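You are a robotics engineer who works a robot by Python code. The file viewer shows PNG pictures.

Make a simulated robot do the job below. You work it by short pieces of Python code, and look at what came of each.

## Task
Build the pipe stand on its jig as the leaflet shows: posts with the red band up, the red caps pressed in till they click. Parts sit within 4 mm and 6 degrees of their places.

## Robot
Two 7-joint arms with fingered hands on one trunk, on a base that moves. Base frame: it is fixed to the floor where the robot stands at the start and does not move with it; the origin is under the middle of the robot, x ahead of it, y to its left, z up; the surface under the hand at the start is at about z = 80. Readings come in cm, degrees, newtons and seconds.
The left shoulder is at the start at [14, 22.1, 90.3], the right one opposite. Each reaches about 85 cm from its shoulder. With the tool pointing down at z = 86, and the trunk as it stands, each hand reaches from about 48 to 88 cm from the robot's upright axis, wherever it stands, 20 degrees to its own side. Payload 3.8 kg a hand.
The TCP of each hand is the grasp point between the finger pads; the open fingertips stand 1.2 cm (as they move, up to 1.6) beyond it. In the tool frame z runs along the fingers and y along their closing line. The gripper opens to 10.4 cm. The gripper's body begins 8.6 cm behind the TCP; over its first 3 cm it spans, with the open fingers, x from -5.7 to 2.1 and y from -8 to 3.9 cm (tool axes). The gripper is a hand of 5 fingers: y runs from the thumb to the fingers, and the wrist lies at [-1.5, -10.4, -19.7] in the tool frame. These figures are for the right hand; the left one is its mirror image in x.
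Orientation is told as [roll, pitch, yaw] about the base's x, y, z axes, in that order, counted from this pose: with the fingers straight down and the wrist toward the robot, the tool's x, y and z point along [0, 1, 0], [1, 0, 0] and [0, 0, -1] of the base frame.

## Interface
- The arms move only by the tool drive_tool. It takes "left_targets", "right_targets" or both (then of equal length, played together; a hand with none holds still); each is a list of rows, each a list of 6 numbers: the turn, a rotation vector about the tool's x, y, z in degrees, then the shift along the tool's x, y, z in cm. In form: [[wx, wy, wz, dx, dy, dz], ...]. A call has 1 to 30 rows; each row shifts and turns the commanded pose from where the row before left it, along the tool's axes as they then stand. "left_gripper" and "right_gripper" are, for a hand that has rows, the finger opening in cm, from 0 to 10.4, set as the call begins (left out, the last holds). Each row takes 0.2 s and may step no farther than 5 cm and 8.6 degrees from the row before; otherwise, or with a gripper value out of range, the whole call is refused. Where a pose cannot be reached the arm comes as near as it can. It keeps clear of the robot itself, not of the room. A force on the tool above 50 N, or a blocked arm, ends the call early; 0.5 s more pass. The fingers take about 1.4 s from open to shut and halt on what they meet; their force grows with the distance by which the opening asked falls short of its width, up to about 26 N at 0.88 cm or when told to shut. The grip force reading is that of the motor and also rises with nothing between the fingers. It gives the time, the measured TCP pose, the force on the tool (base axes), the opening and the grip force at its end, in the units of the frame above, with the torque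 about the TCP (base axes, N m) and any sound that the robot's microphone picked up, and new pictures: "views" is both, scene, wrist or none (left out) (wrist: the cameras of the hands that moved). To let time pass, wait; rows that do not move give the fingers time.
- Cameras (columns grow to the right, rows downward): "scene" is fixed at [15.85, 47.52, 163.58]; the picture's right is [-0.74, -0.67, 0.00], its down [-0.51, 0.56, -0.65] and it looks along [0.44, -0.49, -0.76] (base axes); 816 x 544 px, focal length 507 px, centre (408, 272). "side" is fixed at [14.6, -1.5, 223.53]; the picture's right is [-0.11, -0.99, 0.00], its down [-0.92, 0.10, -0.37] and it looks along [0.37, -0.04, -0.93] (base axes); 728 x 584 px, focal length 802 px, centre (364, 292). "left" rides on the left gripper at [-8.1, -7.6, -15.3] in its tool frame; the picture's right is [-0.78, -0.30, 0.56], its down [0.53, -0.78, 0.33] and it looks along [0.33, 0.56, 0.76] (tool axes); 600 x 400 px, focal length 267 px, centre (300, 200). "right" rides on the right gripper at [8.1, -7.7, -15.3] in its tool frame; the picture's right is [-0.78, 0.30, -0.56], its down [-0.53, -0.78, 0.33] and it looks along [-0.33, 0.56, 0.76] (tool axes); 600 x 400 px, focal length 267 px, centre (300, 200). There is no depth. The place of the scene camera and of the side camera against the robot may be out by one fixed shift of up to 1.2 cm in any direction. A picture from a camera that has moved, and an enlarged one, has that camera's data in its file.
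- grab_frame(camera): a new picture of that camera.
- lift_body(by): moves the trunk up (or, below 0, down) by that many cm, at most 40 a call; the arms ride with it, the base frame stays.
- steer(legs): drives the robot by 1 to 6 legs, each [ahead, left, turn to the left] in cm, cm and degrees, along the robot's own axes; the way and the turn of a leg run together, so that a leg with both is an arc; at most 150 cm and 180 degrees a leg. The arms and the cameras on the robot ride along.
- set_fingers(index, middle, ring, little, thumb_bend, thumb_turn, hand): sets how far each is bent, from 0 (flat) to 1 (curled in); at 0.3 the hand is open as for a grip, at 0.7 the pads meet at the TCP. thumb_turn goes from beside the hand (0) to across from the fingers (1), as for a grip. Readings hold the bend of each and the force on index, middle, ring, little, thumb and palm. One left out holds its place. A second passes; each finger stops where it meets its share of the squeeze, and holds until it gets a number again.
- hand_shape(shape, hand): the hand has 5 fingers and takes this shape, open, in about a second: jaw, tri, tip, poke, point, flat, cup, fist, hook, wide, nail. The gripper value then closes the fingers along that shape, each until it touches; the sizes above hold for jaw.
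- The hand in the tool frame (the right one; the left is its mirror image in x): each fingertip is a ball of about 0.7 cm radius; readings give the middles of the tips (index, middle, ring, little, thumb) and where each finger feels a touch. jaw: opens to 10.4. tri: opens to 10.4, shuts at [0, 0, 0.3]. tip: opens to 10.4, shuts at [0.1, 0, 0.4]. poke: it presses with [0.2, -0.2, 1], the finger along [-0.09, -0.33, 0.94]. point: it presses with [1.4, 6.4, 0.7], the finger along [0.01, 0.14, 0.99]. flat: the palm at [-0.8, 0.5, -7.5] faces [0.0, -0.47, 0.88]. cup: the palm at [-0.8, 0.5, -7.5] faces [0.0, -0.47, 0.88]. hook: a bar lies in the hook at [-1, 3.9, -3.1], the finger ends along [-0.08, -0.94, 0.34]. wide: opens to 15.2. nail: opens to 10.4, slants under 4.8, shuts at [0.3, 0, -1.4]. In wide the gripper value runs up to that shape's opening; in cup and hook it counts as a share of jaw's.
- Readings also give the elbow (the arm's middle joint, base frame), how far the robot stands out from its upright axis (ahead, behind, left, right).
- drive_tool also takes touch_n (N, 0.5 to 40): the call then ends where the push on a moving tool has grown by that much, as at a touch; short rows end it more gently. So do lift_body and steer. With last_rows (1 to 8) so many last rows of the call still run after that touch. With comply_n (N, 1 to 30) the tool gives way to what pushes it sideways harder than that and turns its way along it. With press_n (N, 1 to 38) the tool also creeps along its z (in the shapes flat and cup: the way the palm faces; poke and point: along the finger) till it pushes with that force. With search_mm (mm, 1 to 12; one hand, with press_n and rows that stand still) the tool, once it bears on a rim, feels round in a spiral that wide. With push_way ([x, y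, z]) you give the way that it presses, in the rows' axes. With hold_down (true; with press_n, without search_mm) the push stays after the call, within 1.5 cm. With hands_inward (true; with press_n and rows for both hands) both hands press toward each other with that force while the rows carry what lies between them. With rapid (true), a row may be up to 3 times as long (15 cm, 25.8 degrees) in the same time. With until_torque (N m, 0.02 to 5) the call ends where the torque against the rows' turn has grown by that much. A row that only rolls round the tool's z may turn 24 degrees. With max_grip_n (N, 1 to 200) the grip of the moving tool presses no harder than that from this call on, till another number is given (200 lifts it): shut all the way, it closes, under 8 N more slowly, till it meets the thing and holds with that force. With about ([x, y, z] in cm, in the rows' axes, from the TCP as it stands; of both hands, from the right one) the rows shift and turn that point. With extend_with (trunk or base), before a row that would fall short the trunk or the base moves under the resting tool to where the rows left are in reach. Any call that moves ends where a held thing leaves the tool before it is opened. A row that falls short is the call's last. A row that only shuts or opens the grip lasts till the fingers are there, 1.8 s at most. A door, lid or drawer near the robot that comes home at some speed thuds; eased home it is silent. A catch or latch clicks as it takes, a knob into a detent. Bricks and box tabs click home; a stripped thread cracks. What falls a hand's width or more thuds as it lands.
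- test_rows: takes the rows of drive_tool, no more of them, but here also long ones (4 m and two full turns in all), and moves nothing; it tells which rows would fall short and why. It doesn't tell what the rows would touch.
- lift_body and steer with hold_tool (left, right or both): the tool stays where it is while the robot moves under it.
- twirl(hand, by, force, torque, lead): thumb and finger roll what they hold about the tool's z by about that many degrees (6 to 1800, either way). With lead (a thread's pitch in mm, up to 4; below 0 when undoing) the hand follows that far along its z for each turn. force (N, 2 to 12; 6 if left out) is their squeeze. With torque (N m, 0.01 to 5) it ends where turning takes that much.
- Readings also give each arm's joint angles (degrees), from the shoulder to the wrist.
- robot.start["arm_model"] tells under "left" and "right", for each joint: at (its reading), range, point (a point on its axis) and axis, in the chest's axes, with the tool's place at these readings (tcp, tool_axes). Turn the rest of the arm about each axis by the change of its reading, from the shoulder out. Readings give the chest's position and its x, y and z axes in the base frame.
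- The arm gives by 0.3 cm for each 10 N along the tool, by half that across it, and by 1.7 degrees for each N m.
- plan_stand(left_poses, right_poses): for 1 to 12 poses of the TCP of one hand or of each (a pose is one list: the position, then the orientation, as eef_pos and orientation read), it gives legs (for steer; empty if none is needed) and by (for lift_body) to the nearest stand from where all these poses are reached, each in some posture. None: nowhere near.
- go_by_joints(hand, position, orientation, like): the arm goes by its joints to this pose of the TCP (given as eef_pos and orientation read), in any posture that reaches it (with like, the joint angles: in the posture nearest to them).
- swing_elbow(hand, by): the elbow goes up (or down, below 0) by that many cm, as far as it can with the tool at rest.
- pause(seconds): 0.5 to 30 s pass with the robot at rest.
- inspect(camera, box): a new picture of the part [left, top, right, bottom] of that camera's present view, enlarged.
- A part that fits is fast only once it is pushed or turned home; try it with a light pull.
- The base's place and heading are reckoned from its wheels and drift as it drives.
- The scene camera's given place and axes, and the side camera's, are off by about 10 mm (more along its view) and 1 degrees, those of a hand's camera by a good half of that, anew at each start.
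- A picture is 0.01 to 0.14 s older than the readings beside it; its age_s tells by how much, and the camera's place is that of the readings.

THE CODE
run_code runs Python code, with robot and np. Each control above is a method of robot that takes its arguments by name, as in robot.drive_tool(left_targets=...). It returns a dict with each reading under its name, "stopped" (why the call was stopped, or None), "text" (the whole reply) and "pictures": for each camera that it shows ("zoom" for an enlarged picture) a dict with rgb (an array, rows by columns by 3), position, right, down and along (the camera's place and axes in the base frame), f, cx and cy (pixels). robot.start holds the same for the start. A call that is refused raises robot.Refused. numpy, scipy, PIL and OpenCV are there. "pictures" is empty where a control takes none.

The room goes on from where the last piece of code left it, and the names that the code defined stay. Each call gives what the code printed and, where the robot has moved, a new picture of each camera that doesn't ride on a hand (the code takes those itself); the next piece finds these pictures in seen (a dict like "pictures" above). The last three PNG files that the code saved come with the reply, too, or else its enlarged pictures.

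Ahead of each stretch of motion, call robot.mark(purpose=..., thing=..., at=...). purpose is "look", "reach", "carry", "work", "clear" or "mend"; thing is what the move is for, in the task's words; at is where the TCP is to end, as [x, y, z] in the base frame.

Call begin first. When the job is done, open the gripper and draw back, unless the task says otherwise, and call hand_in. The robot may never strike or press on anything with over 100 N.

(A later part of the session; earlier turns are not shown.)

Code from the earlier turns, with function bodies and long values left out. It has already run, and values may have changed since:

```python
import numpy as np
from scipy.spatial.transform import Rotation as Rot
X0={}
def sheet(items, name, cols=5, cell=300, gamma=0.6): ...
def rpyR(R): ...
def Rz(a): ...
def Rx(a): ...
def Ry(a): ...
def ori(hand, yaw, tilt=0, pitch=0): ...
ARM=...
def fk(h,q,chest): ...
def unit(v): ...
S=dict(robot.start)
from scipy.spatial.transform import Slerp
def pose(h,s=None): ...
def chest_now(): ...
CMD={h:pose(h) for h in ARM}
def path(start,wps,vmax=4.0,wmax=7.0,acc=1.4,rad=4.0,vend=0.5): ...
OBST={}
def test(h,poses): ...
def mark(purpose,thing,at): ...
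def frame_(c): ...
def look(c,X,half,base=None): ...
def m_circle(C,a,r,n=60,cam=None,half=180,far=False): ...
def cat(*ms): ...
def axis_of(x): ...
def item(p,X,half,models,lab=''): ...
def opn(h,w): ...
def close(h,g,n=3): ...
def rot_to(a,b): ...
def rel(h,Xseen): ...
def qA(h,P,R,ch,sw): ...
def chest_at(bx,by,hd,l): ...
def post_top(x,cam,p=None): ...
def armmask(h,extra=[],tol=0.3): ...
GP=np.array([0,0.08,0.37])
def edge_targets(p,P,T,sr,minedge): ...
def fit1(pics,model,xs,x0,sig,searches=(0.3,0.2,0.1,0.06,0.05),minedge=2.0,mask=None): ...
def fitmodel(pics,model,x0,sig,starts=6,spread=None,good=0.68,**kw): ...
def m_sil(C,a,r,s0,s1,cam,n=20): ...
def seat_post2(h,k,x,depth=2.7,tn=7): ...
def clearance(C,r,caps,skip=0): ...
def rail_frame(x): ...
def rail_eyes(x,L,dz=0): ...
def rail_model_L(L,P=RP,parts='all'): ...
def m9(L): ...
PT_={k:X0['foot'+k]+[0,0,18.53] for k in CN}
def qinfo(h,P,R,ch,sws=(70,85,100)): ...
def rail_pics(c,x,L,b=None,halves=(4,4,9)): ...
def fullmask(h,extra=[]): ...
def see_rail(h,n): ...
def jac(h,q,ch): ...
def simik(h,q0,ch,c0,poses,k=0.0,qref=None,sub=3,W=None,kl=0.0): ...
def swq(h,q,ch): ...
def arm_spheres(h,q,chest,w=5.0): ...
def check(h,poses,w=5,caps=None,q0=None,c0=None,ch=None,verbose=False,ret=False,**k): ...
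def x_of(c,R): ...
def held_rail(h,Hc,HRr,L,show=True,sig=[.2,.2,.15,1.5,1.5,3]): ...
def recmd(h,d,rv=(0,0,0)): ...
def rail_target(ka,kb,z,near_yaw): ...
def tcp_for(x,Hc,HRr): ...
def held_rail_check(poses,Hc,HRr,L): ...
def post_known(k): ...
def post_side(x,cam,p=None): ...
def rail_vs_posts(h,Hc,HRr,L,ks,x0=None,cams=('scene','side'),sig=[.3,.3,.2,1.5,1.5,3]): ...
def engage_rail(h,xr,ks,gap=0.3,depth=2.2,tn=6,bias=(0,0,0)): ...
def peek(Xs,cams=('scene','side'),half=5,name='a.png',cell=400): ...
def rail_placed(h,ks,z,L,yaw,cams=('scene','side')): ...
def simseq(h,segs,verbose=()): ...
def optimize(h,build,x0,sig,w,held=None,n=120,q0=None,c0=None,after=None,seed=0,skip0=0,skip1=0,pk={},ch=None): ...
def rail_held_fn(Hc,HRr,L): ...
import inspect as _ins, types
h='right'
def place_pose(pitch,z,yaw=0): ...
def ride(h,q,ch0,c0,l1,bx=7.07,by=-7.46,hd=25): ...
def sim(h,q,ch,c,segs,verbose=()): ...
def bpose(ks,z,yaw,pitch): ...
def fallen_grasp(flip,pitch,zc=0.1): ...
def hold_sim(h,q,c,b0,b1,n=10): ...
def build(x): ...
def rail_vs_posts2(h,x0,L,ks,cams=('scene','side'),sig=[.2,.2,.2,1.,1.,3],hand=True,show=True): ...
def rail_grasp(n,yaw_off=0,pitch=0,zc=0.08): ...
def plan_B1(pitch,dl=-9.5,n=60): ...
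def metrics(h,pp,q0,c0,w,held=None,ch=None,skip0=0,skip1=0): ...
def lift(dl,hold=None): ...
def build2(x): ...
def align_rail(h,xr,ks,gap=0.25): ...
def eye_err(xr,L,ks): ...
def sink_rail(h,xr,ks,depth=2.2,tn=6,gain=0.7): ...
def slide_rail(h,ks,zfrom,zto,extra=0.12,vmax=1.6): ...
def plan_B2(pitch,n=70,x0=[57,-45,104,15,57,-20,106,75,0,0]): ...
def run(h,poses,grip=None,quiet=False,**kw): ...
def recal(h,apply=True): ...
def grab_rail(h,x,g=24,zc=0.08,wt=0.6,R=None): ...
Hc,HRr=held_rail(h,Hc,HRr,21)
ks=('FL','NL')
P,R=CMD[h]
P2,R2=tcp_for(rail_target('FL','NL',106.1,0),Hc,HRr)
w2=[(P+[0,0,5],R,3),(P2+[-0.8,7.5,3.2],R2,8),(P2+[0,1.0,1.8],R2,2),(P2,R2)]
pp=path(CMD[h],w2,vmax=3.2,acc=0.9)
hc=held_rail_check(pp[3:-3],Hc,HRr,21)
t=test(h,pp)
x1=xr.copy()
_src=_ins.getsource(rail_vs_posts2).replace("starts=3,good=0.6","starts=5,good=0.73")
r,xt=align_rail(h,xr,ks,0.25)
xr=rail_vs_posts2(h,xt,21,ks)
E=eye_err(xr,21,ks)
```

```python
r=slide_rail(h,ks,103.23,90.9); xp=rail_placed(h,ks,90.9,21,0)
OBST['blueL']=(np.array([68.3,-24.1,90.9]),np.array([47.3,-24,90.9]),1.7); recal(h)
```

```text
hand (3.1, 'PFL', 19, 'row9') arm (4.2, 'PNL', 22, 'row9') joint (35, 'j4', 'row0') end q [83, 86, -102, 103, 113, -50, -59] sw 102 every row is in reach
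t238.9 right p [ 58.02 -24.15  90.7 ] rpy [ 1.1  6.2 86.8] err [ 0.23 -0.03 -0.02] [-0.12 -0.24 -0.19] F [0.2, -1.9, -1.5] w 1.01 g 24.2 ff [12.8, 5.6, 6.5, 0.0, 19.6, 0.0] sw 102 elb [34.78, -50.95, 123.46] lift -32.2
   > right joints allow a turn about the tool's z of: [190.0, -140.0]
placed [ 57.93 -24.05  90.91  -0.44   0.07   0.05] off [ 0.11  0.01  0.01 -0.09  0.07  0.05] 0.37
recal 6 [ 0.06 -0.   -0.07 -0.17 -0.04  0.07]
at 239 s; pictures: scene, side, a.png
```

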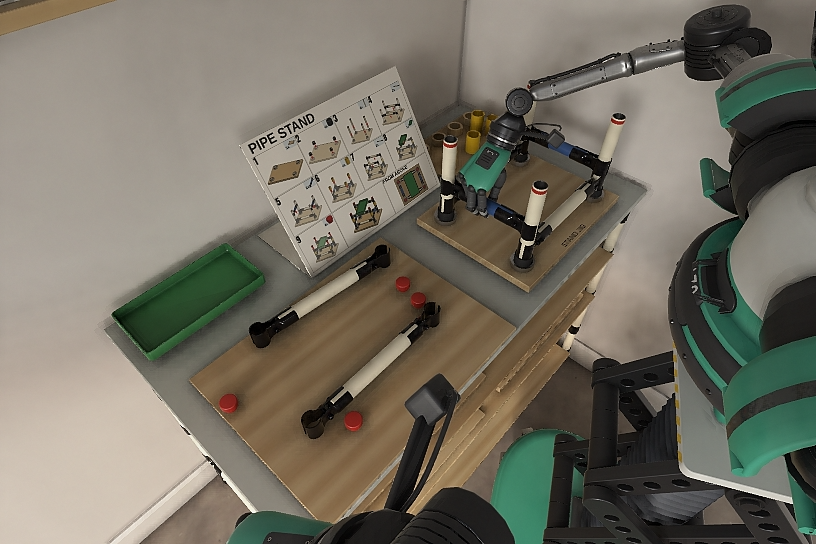

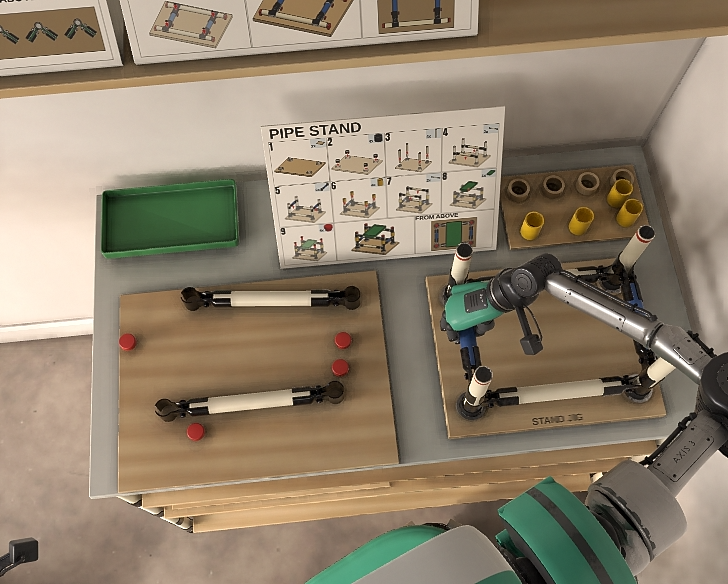

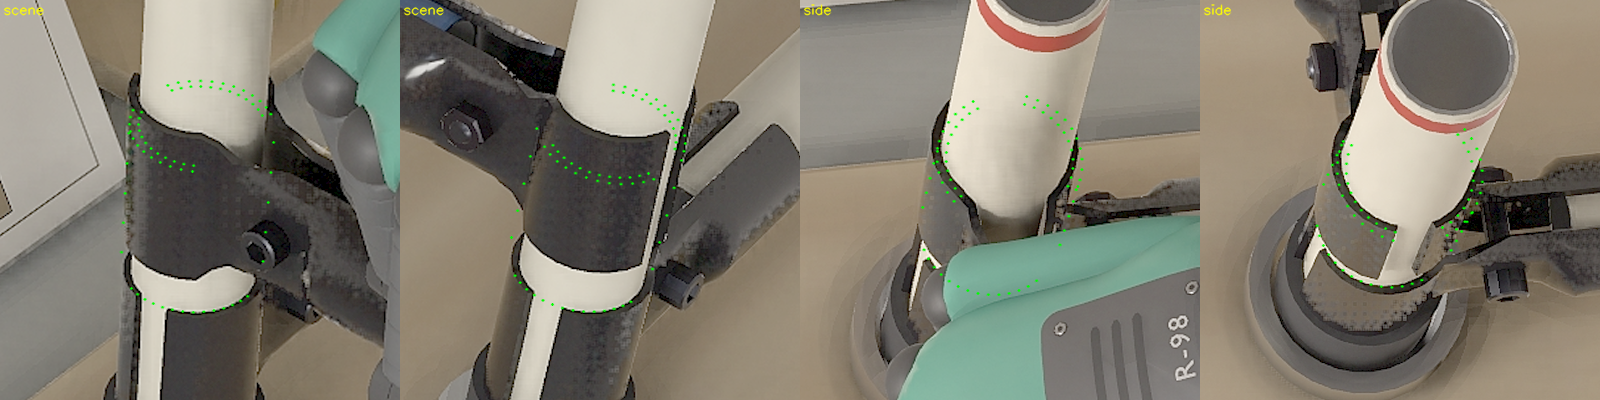

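```python
xp=rail_placed(h,ks,92.1,21,0); print(S['right_touch'],S['right_fingertips'])
its=[]
for k in ('NL','FL'):
    F=X0['foot'+k]; T=PT_[k]+[0,0.4,0]; ps=[look(c,T-[0,0,2.5],4) for c in ('scene','side')]
    def m(x,cam,p=None):
        a=unit(x[:3]-(F-[0,0,2.6])); return post_top(np.r_[x[:3],np.degrees(np.arctan(a[:2]/a[2]))],cam)
    x,inf=fitmodel(ps,m,T,[.35,.35,.15],mask=armmask(h),searches=(0.6,0.3,0.2,0.1,0.06)); print(k,x,x-F,inf['inl']); its+=[item(p,T-[0,0,2],3.5,[(m,x)],k) for p in ps]
sheet(its,'b.png',cols=4,cell=330,gamma=0.55)
```

```text
placed [ 57.77 -23.8   92.27  -0.63  -1.    -1.07] off [-0.06  0.26  0.17 -0.28 -1.   -1.07] 0.62
[[1.01, 1.39, -1.25], [-0.98, 0.81, -0.55], [-2.81, 0.59, -3.62], None, [0.12, -1.11, -1.13]] [[0.73, 0.71, 0.33], [-0.99, 0.5, 0.08], [-2.52, -0.49, -6.58], [-3.71, -0.48, -7.1], [0.08, -0.78, -0.03]]
NL [ 47.18 -23.4  103.43] [-0.12  0.56 18.54] 0.74
FL [ 68.26 -23.73 103.44] [-0.1   0.41 18.54] 0.73
at 239 s; pictures: a.png, b.png
```

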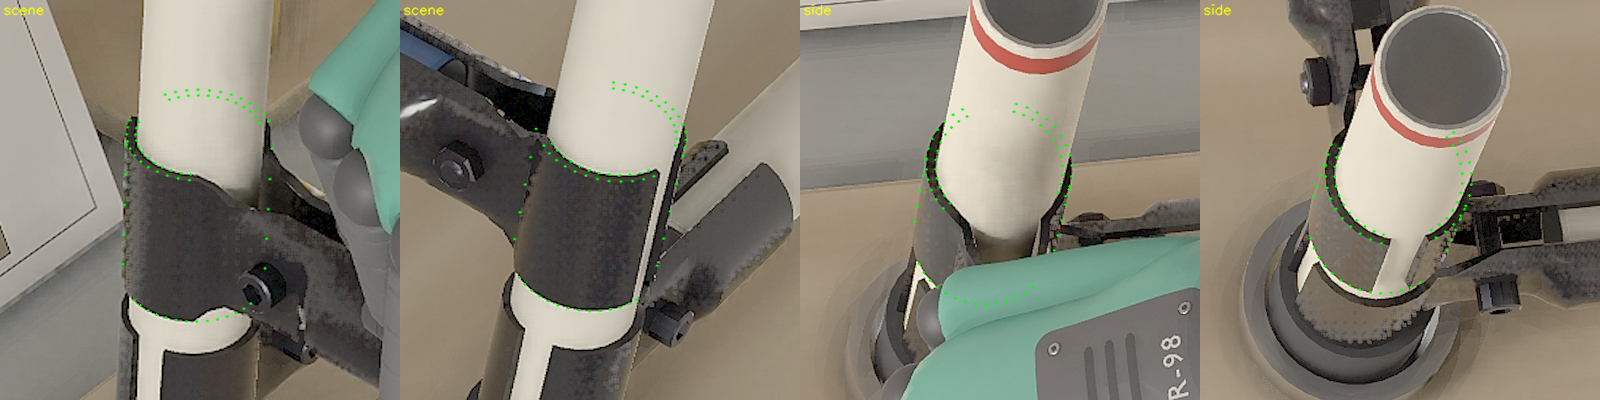

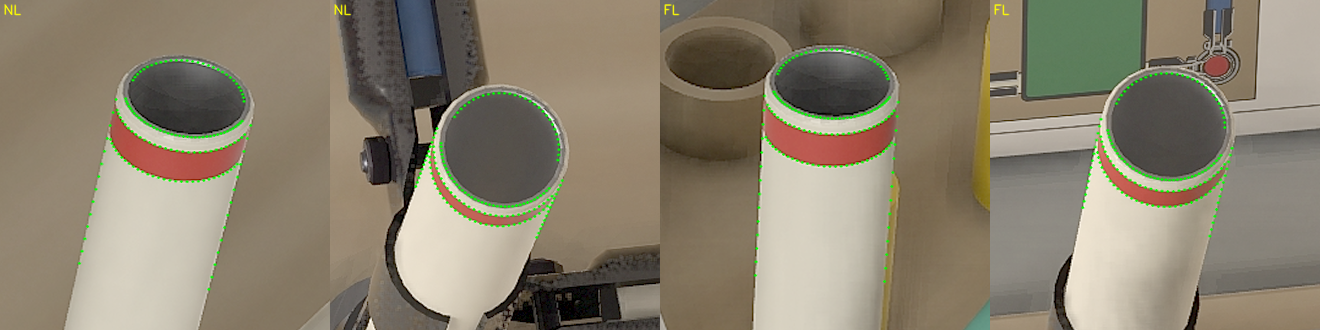

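```python
p,R=CMD[h]; d=np.array([0.05,-0.3,-1.4]); Rn=Ry(-0.7)@Rx(1.0)@R; sl=Slerp([0,1],Rot.from_matrix(np.array([R,Rn])))
pp=[(p+d*np.array([g,g,f]),sl([g]).as_matrix()[0]) for f,g in((0.15,0.4),(0.4,0.8),(0.68,1),(0.9,1),(1,1))]
mark('carry','blue rail',p+d); r=run(h,pp,touch_n=8); print(S['right_touch'],S['right_ft_torque'])
xp=rail_placed(h,ks,90.9,21,0)
def posts_now(ks_=('NL','NR','FL','FR'),name='b.png',store=True,cams=('scene','side')):
    its=[]
    for k in ks_:
        F=X0['foot'+k]; T=PT_[k].copy(); ps=[z for z in (look(c,T-[0,0,2.0],4) for c in cams) if z is not None]
        def m(x,cam,p=None):
            a=unit(x[:3]-(F-[0,0,2.6])); return post_top(np.r_[x[:3],np.degrees(np.arctan(a[:2]/a[2]))],cam)
        x,inf=fitmodel(ps,m,T,[.3,.3,.05],mask=armmask(h),searches=(0.5,0.3,0.2,0.1,0.06),starts=4); print(k,x,'off foot',x-F,inf['inl'],inf['n']); its+=[item(p,T-[0,0,1.5],3.5,[(m,x)],k) for p in ps]
        if store and inf['inl']>0.55 and inf['n']>60: PT_[k]=x
    sheet(its,name,cols=4,cell=300,gamma=0.55)
posts_now(('NL','FL'),store=False)
```

```text
t240.2 right p [ 57.8  -24.25  89.23] rpy [ 0.4  5.1 87.1] err [-0.11  0.17 -0.02] [ 0.12 -0.25  0.1 ] F [0.9, -0.3, -1.4] w 1.01 g 24.1 ff [13.5, 5.3, 12.6, 0.1, 20.4, 0.0] sw 104 elb [34.81, -51.16, 123.31] lift -32.2
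   > right joints allow a turn about the tool's z of: [190.0, -140.0]
[[0.99, 1.34, -1.31], [-0.99, 0.81, -0.43], [-2.78, 0.55, -3.5], None, [-0.06, -1.05, -1.13]] [-0.05, -0.34, -0.04]
placed [ 57.71 -23.99  90.9   -0.45   0.05  -0.  ] off [-0.12  0.06  0.   -0.1   0.05 -0.  ] 0.61
NL [ 47.2  -23.92 103.41] off foot [-0.1   0.04 18.52] 0.73 316
FL [ 68.2  -24.07 103.43] off foot [-0.15  0.08 18.53] 0.77 316
at 240 s; pictures: scene, side, a.png, b.png
```

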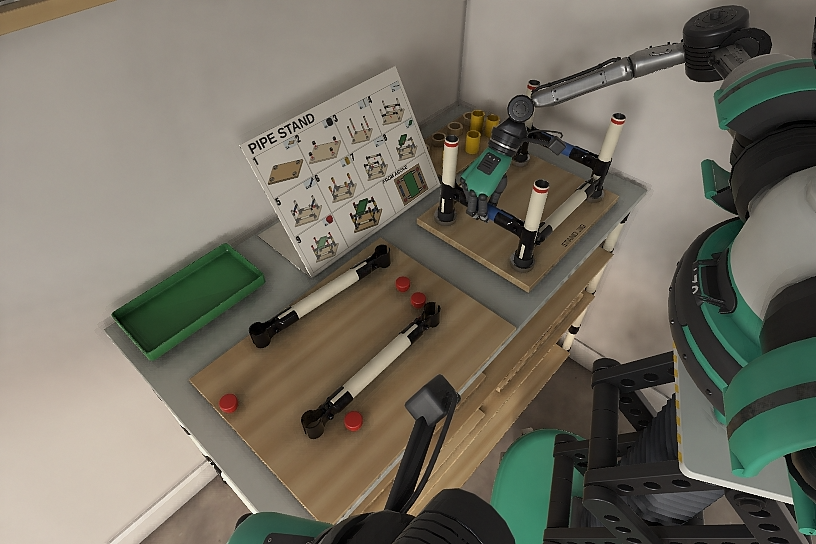

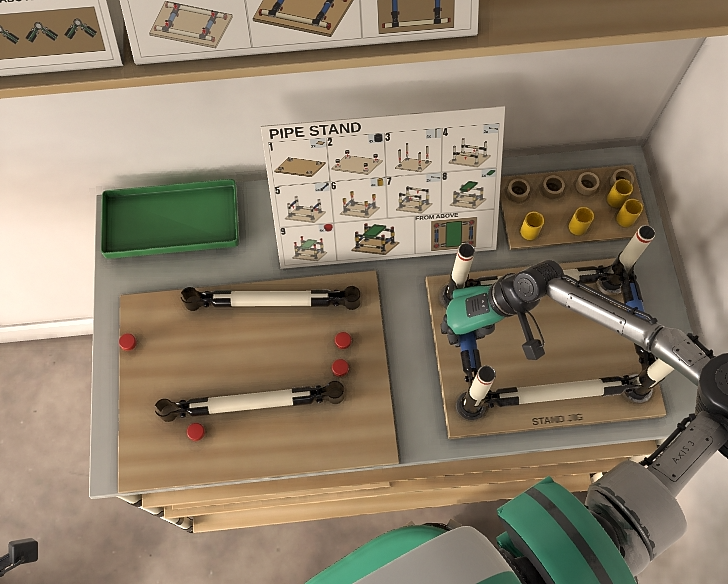

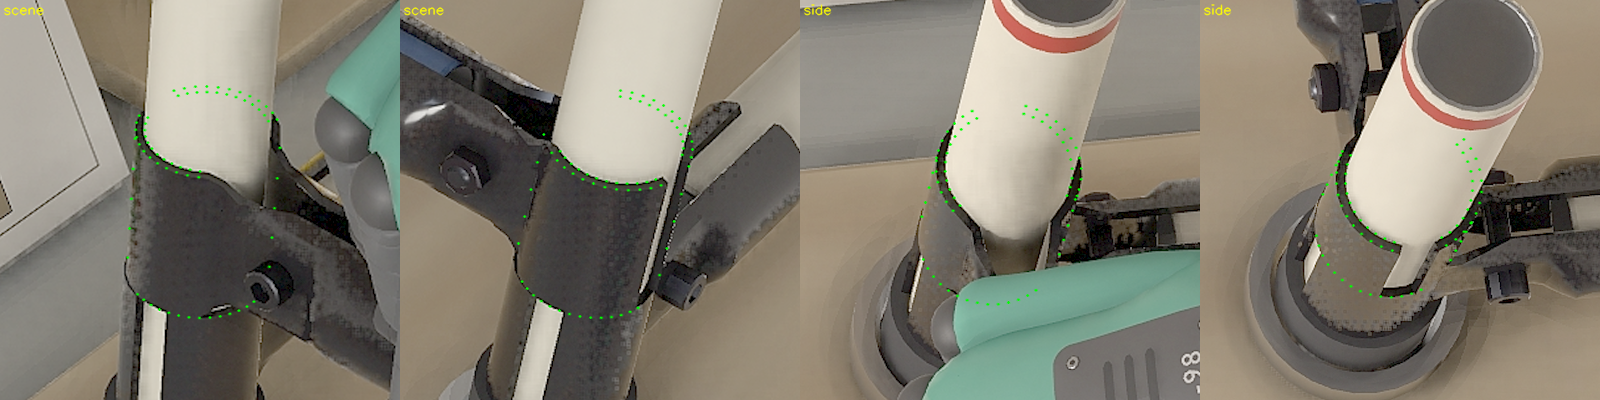

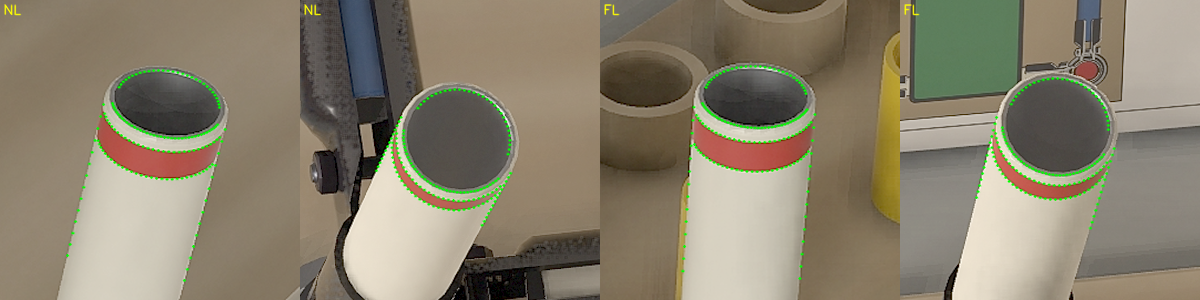

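```python
PT_['NL']=np.array([47.22,-23.92,103.42]); PT_['FL']=np.array([68.2,-24.07,103.43])
SL={'y1':np.array([81.03,-41.25,85.8]),'y2':np.array([80.98,-50.87,85.8]),'y3':np.array([81.71,-60.57,85.8]),'y4':np.array([86.15,-59.68,85.8])}
print({k:X0[k] for k in X0 if k[0]=='y'})
def sleeve_pose(top,yaw,tilt,below=1.3):
    R=ori('right',yaw,tilt,0); return np.asarray(top)-[0,0,below]-R@GP,R
def margins(P,R,ch,caps,w=4.8,sws=(70,85,100),hand_skip=()):
    out=[]
    for sw in sws:
        q=qA(h,P,R,ch,sw)
        if q is None: return None
        m=np.minimum(q-ARM[h]['rng'][:,0],ARM[h]['rng'][:,1]-q); C,r=arm_spheres(h,q,ch,w)
        out.append((m.min(),clearance(C[21:],r[21:],caps)[0],clearance(C[:21],r[:21],caps,skip=21)[0],q[3],sw,m.argmin()+1))
    return out
def scapped(o): return min(o[0]/3,o[1],o[2]*3+1,(o[3]-10)/4,5)
def slcaps(ns): return {n:(SL[n]-[0,0,5],SL[n]-[0,0,1.2],1.9) for n in ns}
for l in (16,22,26,30):
    ch=chest_at(7.07,-7.46,25,l); print('lift',l,fk(h,np.array(S['right_joint angles']),ch)[2][1].round(1))
    for n,others in (('y1',['y2']),('y2',['y3','y4']),('y3',['y4']),('y4',[])):
        caps={**OBST,**slcaps(others)}; line=[]
        for tilt in (0,15,30,45):
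            b_=(-9,)
            for yaw in range(-150,61,10):
                o=margins(*sleeve_pose(SL[n],yaw,tilt),ch,caps,sws=(85,))
                if o and scapped(o[0])>b_[0]: b_=(scapped(o[0]),yaw)
            line.append('t%d: %s'%(tilt,'%.1f@%d'%b_ if len(b_)>1 else '-'))
        print('  ',n,'   '.join(line))
```

```text
{'y1': array([ 81.03, -41.25,  85.8 ]), 'y2': array([ 80.98, -50.87,  85.8 ]), 'y3': array([ 81.71, -60.57,  85.8 ]), 'y4': array([ 86.15, -59.68,  85.8 ])}
lift 16 [ 22.4 -24.7 110. ]
   y1 t0: 2.3@-60   t15: 2.0@-70   t30: 1.7@-80   t45: 0.8@-90
   y2 t0: 5.0@-100   t15: 4.9@-120   t30: 4.7@-130   t45: 2.4@-120
   y3 t0: 1.8@-80   t15: 3.1@-110   t30: 2.9@-120   t45: 1.3@-130
   y4 t0: -   t15: 0.9@-80   t30: 4.4@-110   t45: 5.0@-120
lift 22 [ 20.6 -25.5 116.6]
   y1 t0: 4.3@-40   t15: 3.9@-60   t30: 3.0@-70   t45: 0.9@-90
   y2 t0: 4.6@-80   t15: 5.0@-110   t30: 5.0@-120   t45: 2.3@-120
   y3 t0: 0.1@-60   t15: 0.7@-90   t30: 2.9@-120   t45: 2.9@-120
   y4 t0: -   t15: -   t30: 1.8@-100   t45: 5.0@-110
lift 26 [ 19.7 -26.  120.8]
   y1 t0: 5.0@-30   t15: 4.9@-50   t30: 4.3@-70   t45: 1.0@-90
   y2 t0: 4.8@-50   t15: 5.0@-100   t30: 5.0@-120   t45: 2.1@-110
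   y3 t0: -   t15: -0.3@-80   t30: 2.7@-110   t45: 2.9@-120
   y4 t0: -   t15: -   t30: -2.8@-70   t45: 2.3@-100
lift 30 [ 18.7 -26.4 125.1]
   y1 t0: 5.0@-30   t15: 5.0@-50   t30: 4.7@-60   t45: 1.1@-90
   y2 t0: 4.8@-50   t15: 5.0@-90   t30: 5.0@-110   t45: 2.1@-110
   y3 t0: -   t15: -   t30: -2.3@-90   t45: 1.0@-110
   y4 t0: -   t15: -   t30: -   t45: -
at 240 s; pictures: none, as the robot has not moved
```

```python
for l in (22,26,30):
    ch=chest_at(7.07,-7.46,25,l); print('lift',l)
    for k in ('FL','FR','NL','NR'):
        caps={n:c for n,c in OBST.items() if n!='P'+k}; line=[]
        for tilt in (0,15,30,40):
            sc=[]
            for yaw in range(-150,121,15):
                os_=[margins(*sleeve_pose(np.r_[PT_[k][:2],z],yaw,tilt),ch,caps,sws=(75,90,105)) for z in (110,97.9)]
                s_=max(min(scapped(os_[0][i]),scapped(os_[1][min(i+1,2)])) for i in range(3)) if all(os_) else -9
                sc.append((s_,yaw))
            good=[y for s_,y in sc if s_>2.5]; b_=max(sc)
            line.append('t%d: %.1f@%d %s'%(tilt,b_[0],b_[1],(good[0],good[-1]) if good else ''))
        print('  ',k,'   '.join(line))
```

```text
lift 22
   FL t0: 5.0@90 (-60, 120)   t15: 5.0@75 (-75, 105)   t30: 5.0@75 (-30, 75)   t40: 5.0@60 (-30, 60)
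   FR t0: 5.0@0 (-75, 15)   t15: 5.0@-30 (-105, -15)   t30: 5.0@-45 (-120, -30)   t40: 5.0@-90 (-105, -45)
   NL t0: 5.0@120 (90, 120)   t15: 5.0@120 (60, 120)   t30: 5.0@90 (45, 90)   t40: 5.0@75 (30, 90)
   NR t0: 2.7@-90 (-90, -90)   t15: 1.6@-120    t30: 0.7@-120    t40: -1.4@-135 
lift 26
   FL t0: 5.0@90 (-60, 120)   t15: 5.0@75 (-75, 105)   t30: 5.0@75 (-75, 90)   t40: 5.0@60 (-30, 75)
   FR t0: 5.0@0 (-75, 15)   t15: 5.0@-30 (-90, -15)   t30: 5.0@-45 (-105, -30)   t40: 5.0@-90 (-105, -45)
   NL t0: 5.0@120 (90, 120)   t15: 5.0@105 (60, 105)   t30: 5.0@90 (45, 120)   t40: 5.0@75 (30, 105)
   NR t0: 3.8@-90 (-90, -75)   t15: 2.8@-105 (-105, -105)   t30: 0.3@-120    t40: -2.0@-15 
lift 30
   FL t0: 5.0@90 (-60, 120)   t15: 5.0@75 (-75, 105)   t30: 5.0@75 (-60, 75)   t40: 5.0@60 (-30, 60)
   FR t0: 5.0@0 (-60, 15)   t15: 5.0@-30 (-90, -15)   t30: 5.0@-45 (-105, -30)   t40: 5.0@-90 (-90, -45)
   NL t0: 5.0@120 (90, 120)   t15: 5.0@105 (60, 105)   t30: 5.0@105 (45, 120)   t40: 5.0@75 (30, 120)
   NR t0: 4.9@-90 (-105, -75)   t15: 3.2@-120 (-120, -105)   t30: -1.0@-150    t40: -0.3@-135
at 240 s; pictures: none, as the robot has not moved
```

```python
LEFT_SL=['y1','y2','y3','y4']
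def set_slobst(ns):
    for n in SL: OBST.pop(n,None)
    OBST.update(slcaps(ns))
def held_sl_fn(Hb,Ht):
    def f(pr):
        p,R=pr; C=p+np.linspace(Hb,Ht,5)@R.T; return clearance(C,np.full(5,1.9),OBST,skip=5)[0]
    return f
def plan_reach_sleeve(n,yaw,tilt,exit_wp,x0,below=1.1,nit=70,q0=None,c0=None,ch=None,skip0=4,w=4.8):
    c0=c0 or CMD[h]; P,R=sleeve_pose(SL[n],yaw,tilt,below); hov=P+[0,0,4.2]
    r0=rpyR(c0[1]); y0=r0[2]; t0=r0[0]; pt0=-r0[1]
    Rm_=lambda f,dp,dt: ori('right',y0+(yaw-y0)*f/100,t0+(tilt-t0)*f/100+dt,pt0*(1-f/100)+dp)
    def build(x): return [exit_wp,(np.array(x[0:3]),Rm_(x[3],x[8],x[10]),8),(np.array(x[4:7]),Rm_(x[7],x[9],x[11]),6),(hov,R)]
    set_slobst([m for m in LEFT_SL if m!=n])
    wps,q=optimize(h,build,list(x0)+[0,0,0,0],[2,3,2,8,2,2,2,8,4,4,4,4],w,n=nit,skip0=skip0,skip1=2,after=[(P,R)],pk=dict(wmax=8),q0=q0,c0=c0,ch=ch)
    q,c=sim(h,q,ch or chest_now(),(hov,R),[('in',[(P,R)],w)]); return wps,q,c
def plan_carry_sleeve(k,yaw,q0,c0,Hb,Ht,x0,nit=60,ch=None,gap=0.8):
    P,R=c0; a=R@unit(Ht-Hb); R2=rot_to(a,np.array([0,0,1.]))@R; y0=rpyR(R)[2]; R2=Rz(yaw-rpyR(R2)[2])@R2
    P2=PT_[k]+[0,0,gap]-R2@Hb
    def build(x): return [(P+[0,0,6.5],Rz((yaw-y0)*x[7]/100)@R,3),(np.array(x[0:3]),Rz((yaw-y0)*x[3]/100)@Ry(x[8])@Rx(x[9])@R,8),(P2+[x[4],x[5],1.5+abs(x[6])],R2,3),(P2,R2)]
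    own=OBST['P'+k]
    wps,q=optimize(h,build,list(x0)+[0,0,1,0,0,0],[2,3,1.5,8,1.5,1.5,1,4,4,4],3.5,held=held_sl_fn(Hb,Ht),q0=q0,c0=c0,ch=ch,skip0=3,skip1=4,n=nit,pk=dict(wmax=8),after=[(P2-[0,0,10.5+gap],R2)])
    caps={n:c for n,c in OBST.items() if n!='P'+k}
    print('   slide',check(h,path((P2,R2),[(P2-[0,0,10.5+gap],R2)]),w=3.5,caps=caps,q0=q,c0=(P2,R2),ch=ch)); return wps,q
p0,R0c=CMD[h]
wA,q,c=plan_reach_sleeve('y2',-72,8,(p0-5.5*R0c[:,2],R0c,2.5),[60,-33,101,25,75,-44,100,85])
Ht=c[1].T@(SL['y2']-c[0]); Hb=c[1].T@(SL['y2']-[0,0,5]-c[0])
wB,q=plan_carry_sleeve('NR',-92,q,c,Hb,Ht,[70,-44,110,40])
```

```text
from 10.5 [2.3, 4.4, 33.0, 99.0] to 8.3 [4.1, 4.4, 39.0, 99.0] [99.0, 6.0, 36.0, 99.0] len 83/88 [ 63.7 -37.2  98.2  10.3  74.3 -41.8  93.9  77.5  -0.8   0.6   0.2  -3.7] q [ 74.  64. -94.  47.  58. -60.  99.] sw 105
   in 3 hand (3.2, 'y3', 6, 'row2') arm (6.0, 'PFR', 21, 'row1') joint (35, 'j4', 'row2') end q [69, 58, -94, 38, 60, -55, 99] sw 108
from 9.1 [2.0, 6.0, 5.0, 5.5] to 6.2 [3.6, 6.0, 6.0, 5.6] [99.0, 7.1, 9.0, 99.0] len 62/58 [ 72.2 -37.9 107.5  66.5   1.3   0.1   0.4   4.2  -3.2   4.4] q [  94.  132.  -85.  134.   57. -105.  115.] sw 87
   slide hand (3.9, 'blueR', 1, 'row5') arm (7.1, 'wallR', 26, 'row5') joint (9, 'j4', 'row0') end q [91, 130, -105, 132, 44, -90, 127] sw 96
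at 240 s; pictures: none, as the robot has not moved
```

```python
SLP=dict(ro=1.8,ri=1.54,h=5.0)
def sleeve_model(x,cam,p=None):
    C=x[:3]; a=axis_of(x[3:5]) if len(x)>3 else np.array([0,0,1.])
    return cat(m_circle(C,a,SLP['ro'],48),m_circle(C,a,SLP['ri'],40),m_sil(C,a,SLP['ro'],-SLP['h']+0.2,-0.3,cam,12),m_circle(C-SLP['h']*a,a,SLP['ro'],24,cam,70))
def see_sleeve(h,n):
    b=frame_(h); X=SL[n]-[0,0,2]; ps=[look(h,X,4.5,b)]
    x,inf=fitmodel(ps,sleeve_model,SL[n],[.2,.2,.05],mask=fullmask(h),starts=4,good=0.6); print(n,x,x-SL[n],inf['inl'],inf['n'])
    sheet([item(p,X,4.5,[(sleeve_model,x)]) for p in ps],'a.png',cols=1,cell=600,gamma=0.6); return x
pp=path(CMD[h],wA,wmax=8); t=test(h,pp); print(len(pp),check(h,pp,w=4.8),t)
print(np.array([np.r_[p,rpyR(R_)] for p,R_ in pp]).round(1))
if 'every row' in t:
    mark('clear','left blue rail',CMD[h][0]); opn(h,4.8); print(S['right_touch'])
    mark('reach','yellow sleeve',pp[-1][0]); r=run(h,pp)
    if not r['stopped']: x=see_sleeve(h,'y2')
```

```text
25 hand (0.3, 'blueL', 7, 'row0') arm (4.4, 'PNL', 22, 'row0') joint (38, 'j4', 'row1') end q [74, 64, -94, 47, 58, -60, 99] sw 105 every row is in reach
[[ 57.9 -24.3  90.5   0.6   5.2  87. ]
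 [ 58.  -24.2  93.2   0.7   5.2  86.9]
 [ 59.1 -26.6  95.4   0.8   5.3  83.7]
 [ 60.6 -30.1  96.3   1.1   5.3  79.4]
 [ 62.2 -33.6  97.2   1.3   5.4  74.1]
 [ 63.8 -36.5  97.7   1.3   5.2  66.4]
 [ 64.9 -37.7  97.7   1.2   5.   58.5]
 [ 65.7 -38.1  97.4   1.    4.6  50.6]
 [ 66.5 -38.4  97.1   0.9   4.2  42.7]
 [ 67.3 -38.8  96.7   0.8   3.7  34.8]
 [ 68.  -39.1  96.4   0.8   3.3  27. ]
 [ 68.8 -39.4  96.1   0.9   2.9  19.1]
 [ 69.6 -39.8  95.8   1.    2.5  11.2]
 [ 70.4 -40.1  95.5   1.1   2.1   3.4]
 [ 71.2 -40.4  95.2   1.3   1.7  -4.5]
 [ 72.  -40.8  94.8   1.6   1.3 -12.4]
 [ 72.7 -41.1  94.5   1.9   1.  -20.2]
 [ 73.5 -41.5  94.2   2.3   0.8 -28.1]
 [ 74.5 -42.4  93.6   2.9   0.5 -36. ]
 [ 75.8 -43.8  92.9   3.8   0.2 -43.8]
 [ 77.2 -45.6  91.9   4.9  -0.1 -51.6]
 [ 78.6 -47.6  90.9   6.1  -0.2 -59.4]
 [ 79.8 -49.2  90.1   7.1  -0.1 -65.7]
 [ 80.5 -50.3  89.5   7.7  -0.1 -69.9]
 [ 80.9 -50.8  89.3   8.    0.  -72. ]]
t242.0 right p [ 57.91 -24.33  89.65] rpy [-0.   4.8 87. ] err [0.   0.09 0.4 ] [ 0.4  -0.67  0.03] F [0.2, -1.3, 10.2] w 4.78 g 0.2 ff [0.0, 0.1, 9.5, 0.1, 0.1, 0.0] sw 104 elb [34.71, -51.36, 123.39] lift -32.2
   > right joints allow a turn about the tool's z of: [190.0, -140.0]
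[None, None, [-2.7, 0.7, -2.95], None, None]
t247.4 right p [ 80.88 -50.82  89.26] rpy [  8.2   0.3 -72. ] err [-0.03 -0.01 -0.01] [ 0.35 -0.1  -0.  ] F [-0.1, -0.2, -0.2] w 4.79 g 0.1 ff [0.1, 0.0, 0.1, 0.1, 0.0, 0.0] sw 108 elb [42.59, -42.84, 120.06] lift -32.2
   > right joints allow a turn about the tool's z of: [20.0, -50.0]
y2 [ 80.82 -50.97  85.79] [-0.16 -0.1  -0.01] 0.91 117
at 247 s; pictures: scene, side, a.png
```

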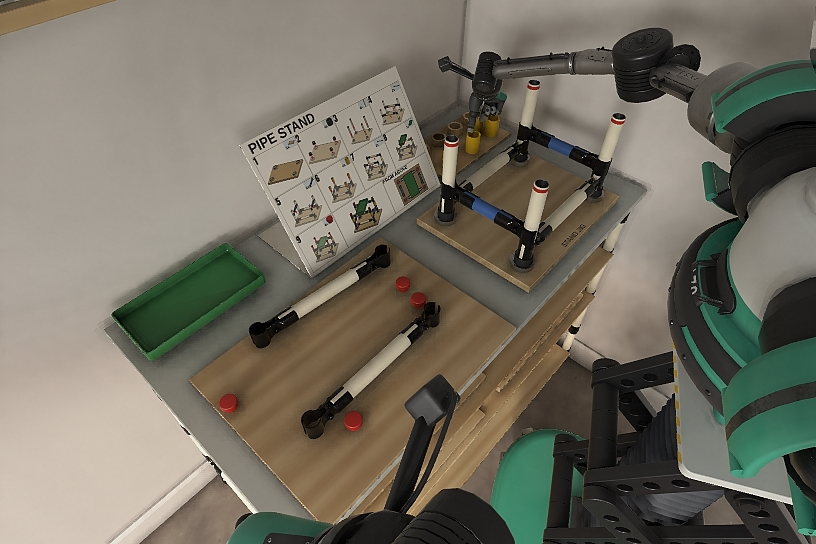

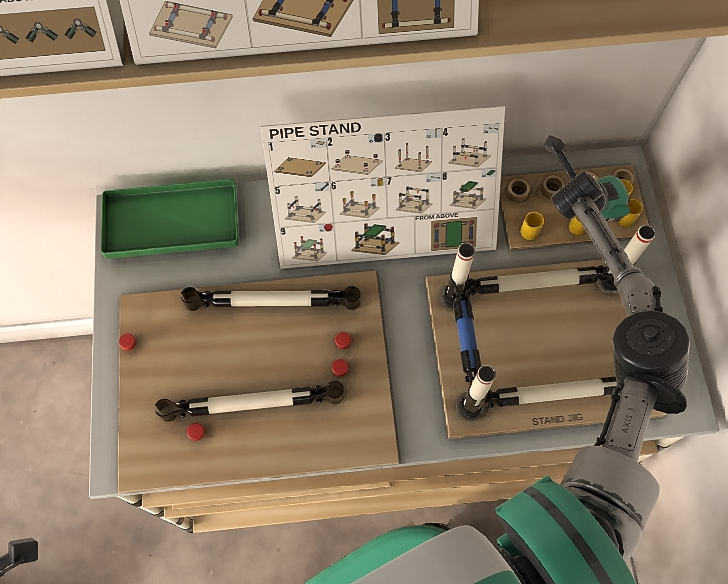

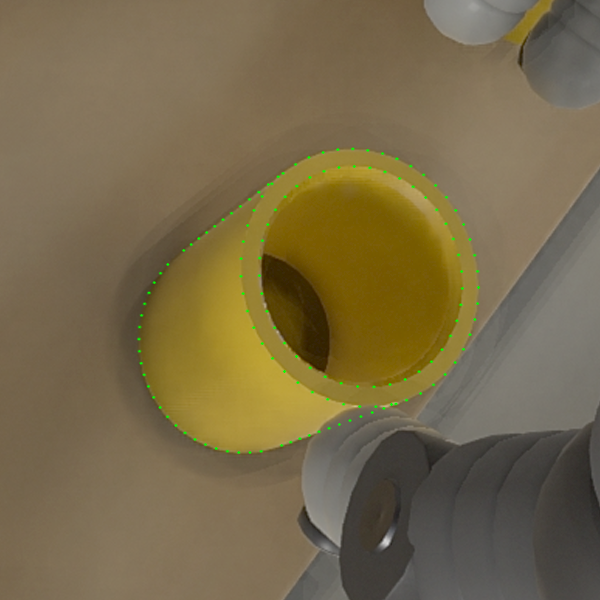

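```python
def grab_sleeve(h,n,x,below=1.1,g=12,wt=0.8):
    R=CMD[h][1]; top=wt*rel(h,x[:3])+(1-wt)*SL[n]; top[2]=0.5*top[2]+0.5*85.8
    tg=top-[0,0,below]-R@np.array([0,0.0,0.37]); pp=path(CMD[h],[(tg+[0,0,2.2],R,1),(tg,R)]); r=run(h,pp)
    if r['stopped']: return None
    close(h,g); print(S[h+'_touch']); return held_sleeve(h,np.r_[x[:3],0,0])
def held_sleeve(h,x0,show=True,sig=[.2,.2,.06,2,2]):
    b=frame_(h); X=x0[:3]-2.2*axis_of(x0[3:5]); ps=[look(h,X,4.5,b)]
    x,inf=fitmodel(ps,sleeve_model,x0,sig,mask=fullmask(h),starts=4,good=0.7,searches=(0.4,0.2,0.1,0.06)); p,Rm=pose(h)
    Ht=Rm.T@(x[:3]-p); Hb=Rm.T@(x[:3]-5*axis_of(x[3:5])-p); print('held',x,inf['inl'],inf['n'],'Ht',Ht,'Hb',Hb)
    if show: sheet([item(q,X,4.5,[(sleeve_model,x)]) for q in ps],'a.png',cols=1,cell=600,gamma=0.6)
    return Hb,Ht
Hb,Ht=grab_sleeve(h,'y2',x)
```

```text
t248.4 right p [ 80.74 -50.94  85.  ] rpy [  8.2   0.3 -71.9] err [-0.08  0.02 -0.07] [ 0.35 -0.1   0.1 ] F [-0.1, 0.0, -0.5] w 4.79 g 0.0 ff [0.0, 0.0, 0.0, 0.0, 0.0, 0.0] sw 111 elb [43.4, -40.72, 117.64] lift -32.2
   > right joints allow a turn about the tool's z of: [10.0, -50.0]
t251.3 right p [ 80.75 -50.94  84.99] rpy [  8.2   0.2 -71.9] err [-0.07  0.02 -0.08] [ 0.25 -0.13  0.1 ] F [0.0, -0.3, -0.2] w 2.96 g 8.8 ff [3.6, 4.0, 0.1, 0.0, 7.1, 0.0] sw 111 elb [43.4, -40.72, 117.64] lift -32.2
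   > right joints allow a turn about the tool's z of: [10.0, -50.0]
[[0.65, 1.54, 0.46], [-0.68, 1.62, 0.36], None, None, [-0.13, -1.9, 0.24]]
held [ 80.8  -50.94  85.81   0.29  -0.36] 0.96 104 Ht [ 0.17  0.01 -0.81] Hb [-0.56 -0.01  4.14]
at 251 s; pictures: scene, side, a.png
```

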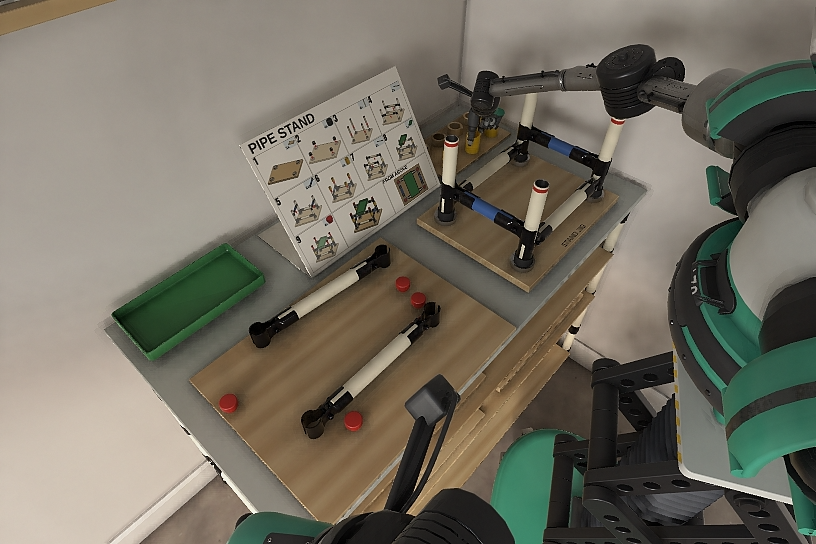

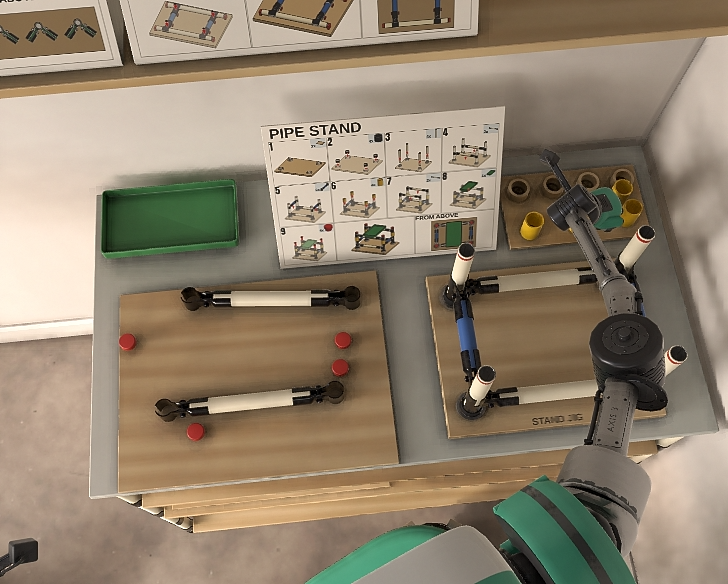

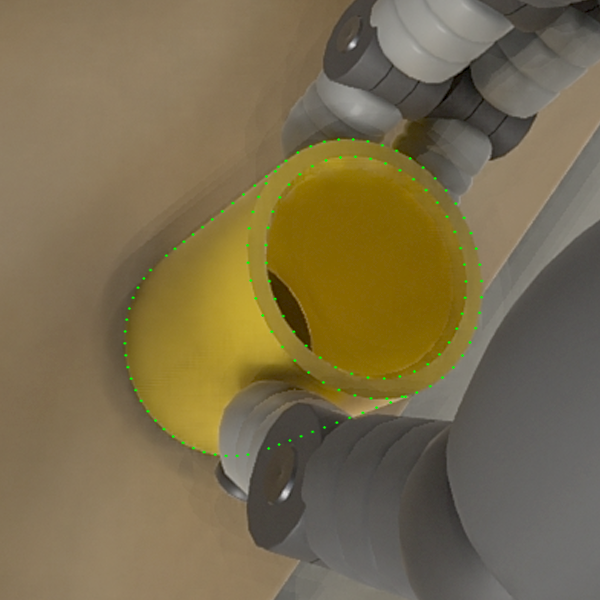

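```python
LEFT_SL.remove('y2'); set_slobst(LEFT_SL)
def sleeve_vs_post(h,k,Hb,Ht,cams=('scene','side'),x0=None):
    p,Rm=pose(h); a=Rm@unit(Ht-Hb)
    if x0 is None: x0=np.r_[p+Rm@Ht,np.degrees(np.arctan(a[:2]/a[2]))]
    b=frame_(h); X=PT_[k]+[0,0,1.6]; ps=[]
    for c in cams+(h,):
        z=look(c,X,5.5,b if c==h else None)
        if z is not None: ps.append(z)
    def pk(d):
        x=post_known(k).copy(); x[:2]+=d; x[3:5]+=np.degrees(d/21.); return x
    def m(x,cam,p):
        d=x[5:8] if p['cam']==h else np.zeros(3)
        P,T=cat(sleeve_model(x[:5],cam+d),post_side(pk(x[8:10]),cam+d)); return P-d,T
    x,inf=fitmodel(ps,m,np.r_[x0,np.zeros(5)],[.25,.25,.2,2,2,.15,.15,.1,.15,.15],mask=fullmask(h),searches=(0.5,0.3,0.15,0.1,0.06),starts=4,good=0.72)
    PT_[k]=PT_[k]+np.r_[x[8:10],0]; bot=x[:3]-5*axis_of(x[3:5]); print('sleeve',x,inf['inl'],'\n  bottom - post top',bot-PT_[k],'post',PT_[k],post_known(k)[3:])
    x_=x.copy(); x_[8:]=0; sheet([item(q,X,5.2,[(m,x_)],q['cam']) for q in ps],'a.png',cols=3,cell=480,gamma=0.55); return x[:5]
def carry_sleeve(k,yaw,Hb,Ht,x0,nit=60):
    wB,q=plan_carry_sleeve(k,yaw,np.array(S[h+'_joint angles']),CMD[h],Hb,Ht,x0,nit=nit,gap=0.7)
    pp=path(CMD[h],wB,wmax=8); t=test(h,pp); f=held_sl_fn(Hb,Ht); hc=min(f(pr) for pr in pp[3:-4]); c=check(h,pp,w=3.5); print(len(pp),c,'held',round(hc,1),t)
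    if 'every row' not in t or hc<1.3: print('NOT RUN'); return None
    mark('carry','yellow sleeve',pp[-1][0]); r=run(h,pp+[pp[-1]]); print(S[h+'_touch'])
    return None if r['stopped'] else sleeve_vs_post(h,k,Hb,Ht)
k='NR'; xs=carry_sleeve(k,-92,Hb,Ht,[72,-39,107.5,60])
```

```text
from 9.1 [3.4, 5.8, 3.0, 5.4] to 6.1 [3.5, 5.8, 6.0, 5.6] [99.0, 7.1, 10.0, 99.0] len 61/61 [ 73.2 -39.  105.9  76.2   1.2   1.   -0.1   5.5  -7.1   2.8] q [  96.  133.  -86.  134.   55. -106.  114.] sw 86
   slide hand (3.8, 'blueR', 1, 'row5') arm (7.1, 'wallR', 26, 'row5') joint (9, 'j4', 'row0') end q [93, 131, -107, 132, 43, -91, 126] sw 95
17 hand (3.5, 'PFR', 15, 'row4') arm (5.8, 'PFR', 21, 'row0') joint (5, 'j6', 'row13') end q [96, 133, -86, 134, 55, -106, 114] sw 85 held 5.6 every row is in reach
t255.2 right p [ 47.05 -53.94 108.32] rpy [  8.3  -0.3 -92.1] err [-0.12 -0.01  0.  ] [-0.07  0.06 -0.1 ] F [-0.5, 0.5, -0.5] w 2.87 g 8.6 ff [3.1, 3.9, 0.0, 0.0, 6.9, 0.0] sw 96 elb [12.36, -55.2, 129.27] lift -32.2
   > right joints allow a turn about the tool's z of: [60.0, -30.0]
[[0.72, 1.64, 0.35], [-0.81, 1.67, 0.39], None, None, [-0.13, -1.84, 0.39]]
sleeve [ 47.1  -53.96 109.11  -1.12   0.14   0.08  -0.07  -0.02   0.01   0.01] 0.83 
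  bottom - post top [-0.03 -0.04  0.67] post [ 47.23 -53.93 103.44] [0.11 0.23]
at 255 s; pictures: scene, side, a.png
```

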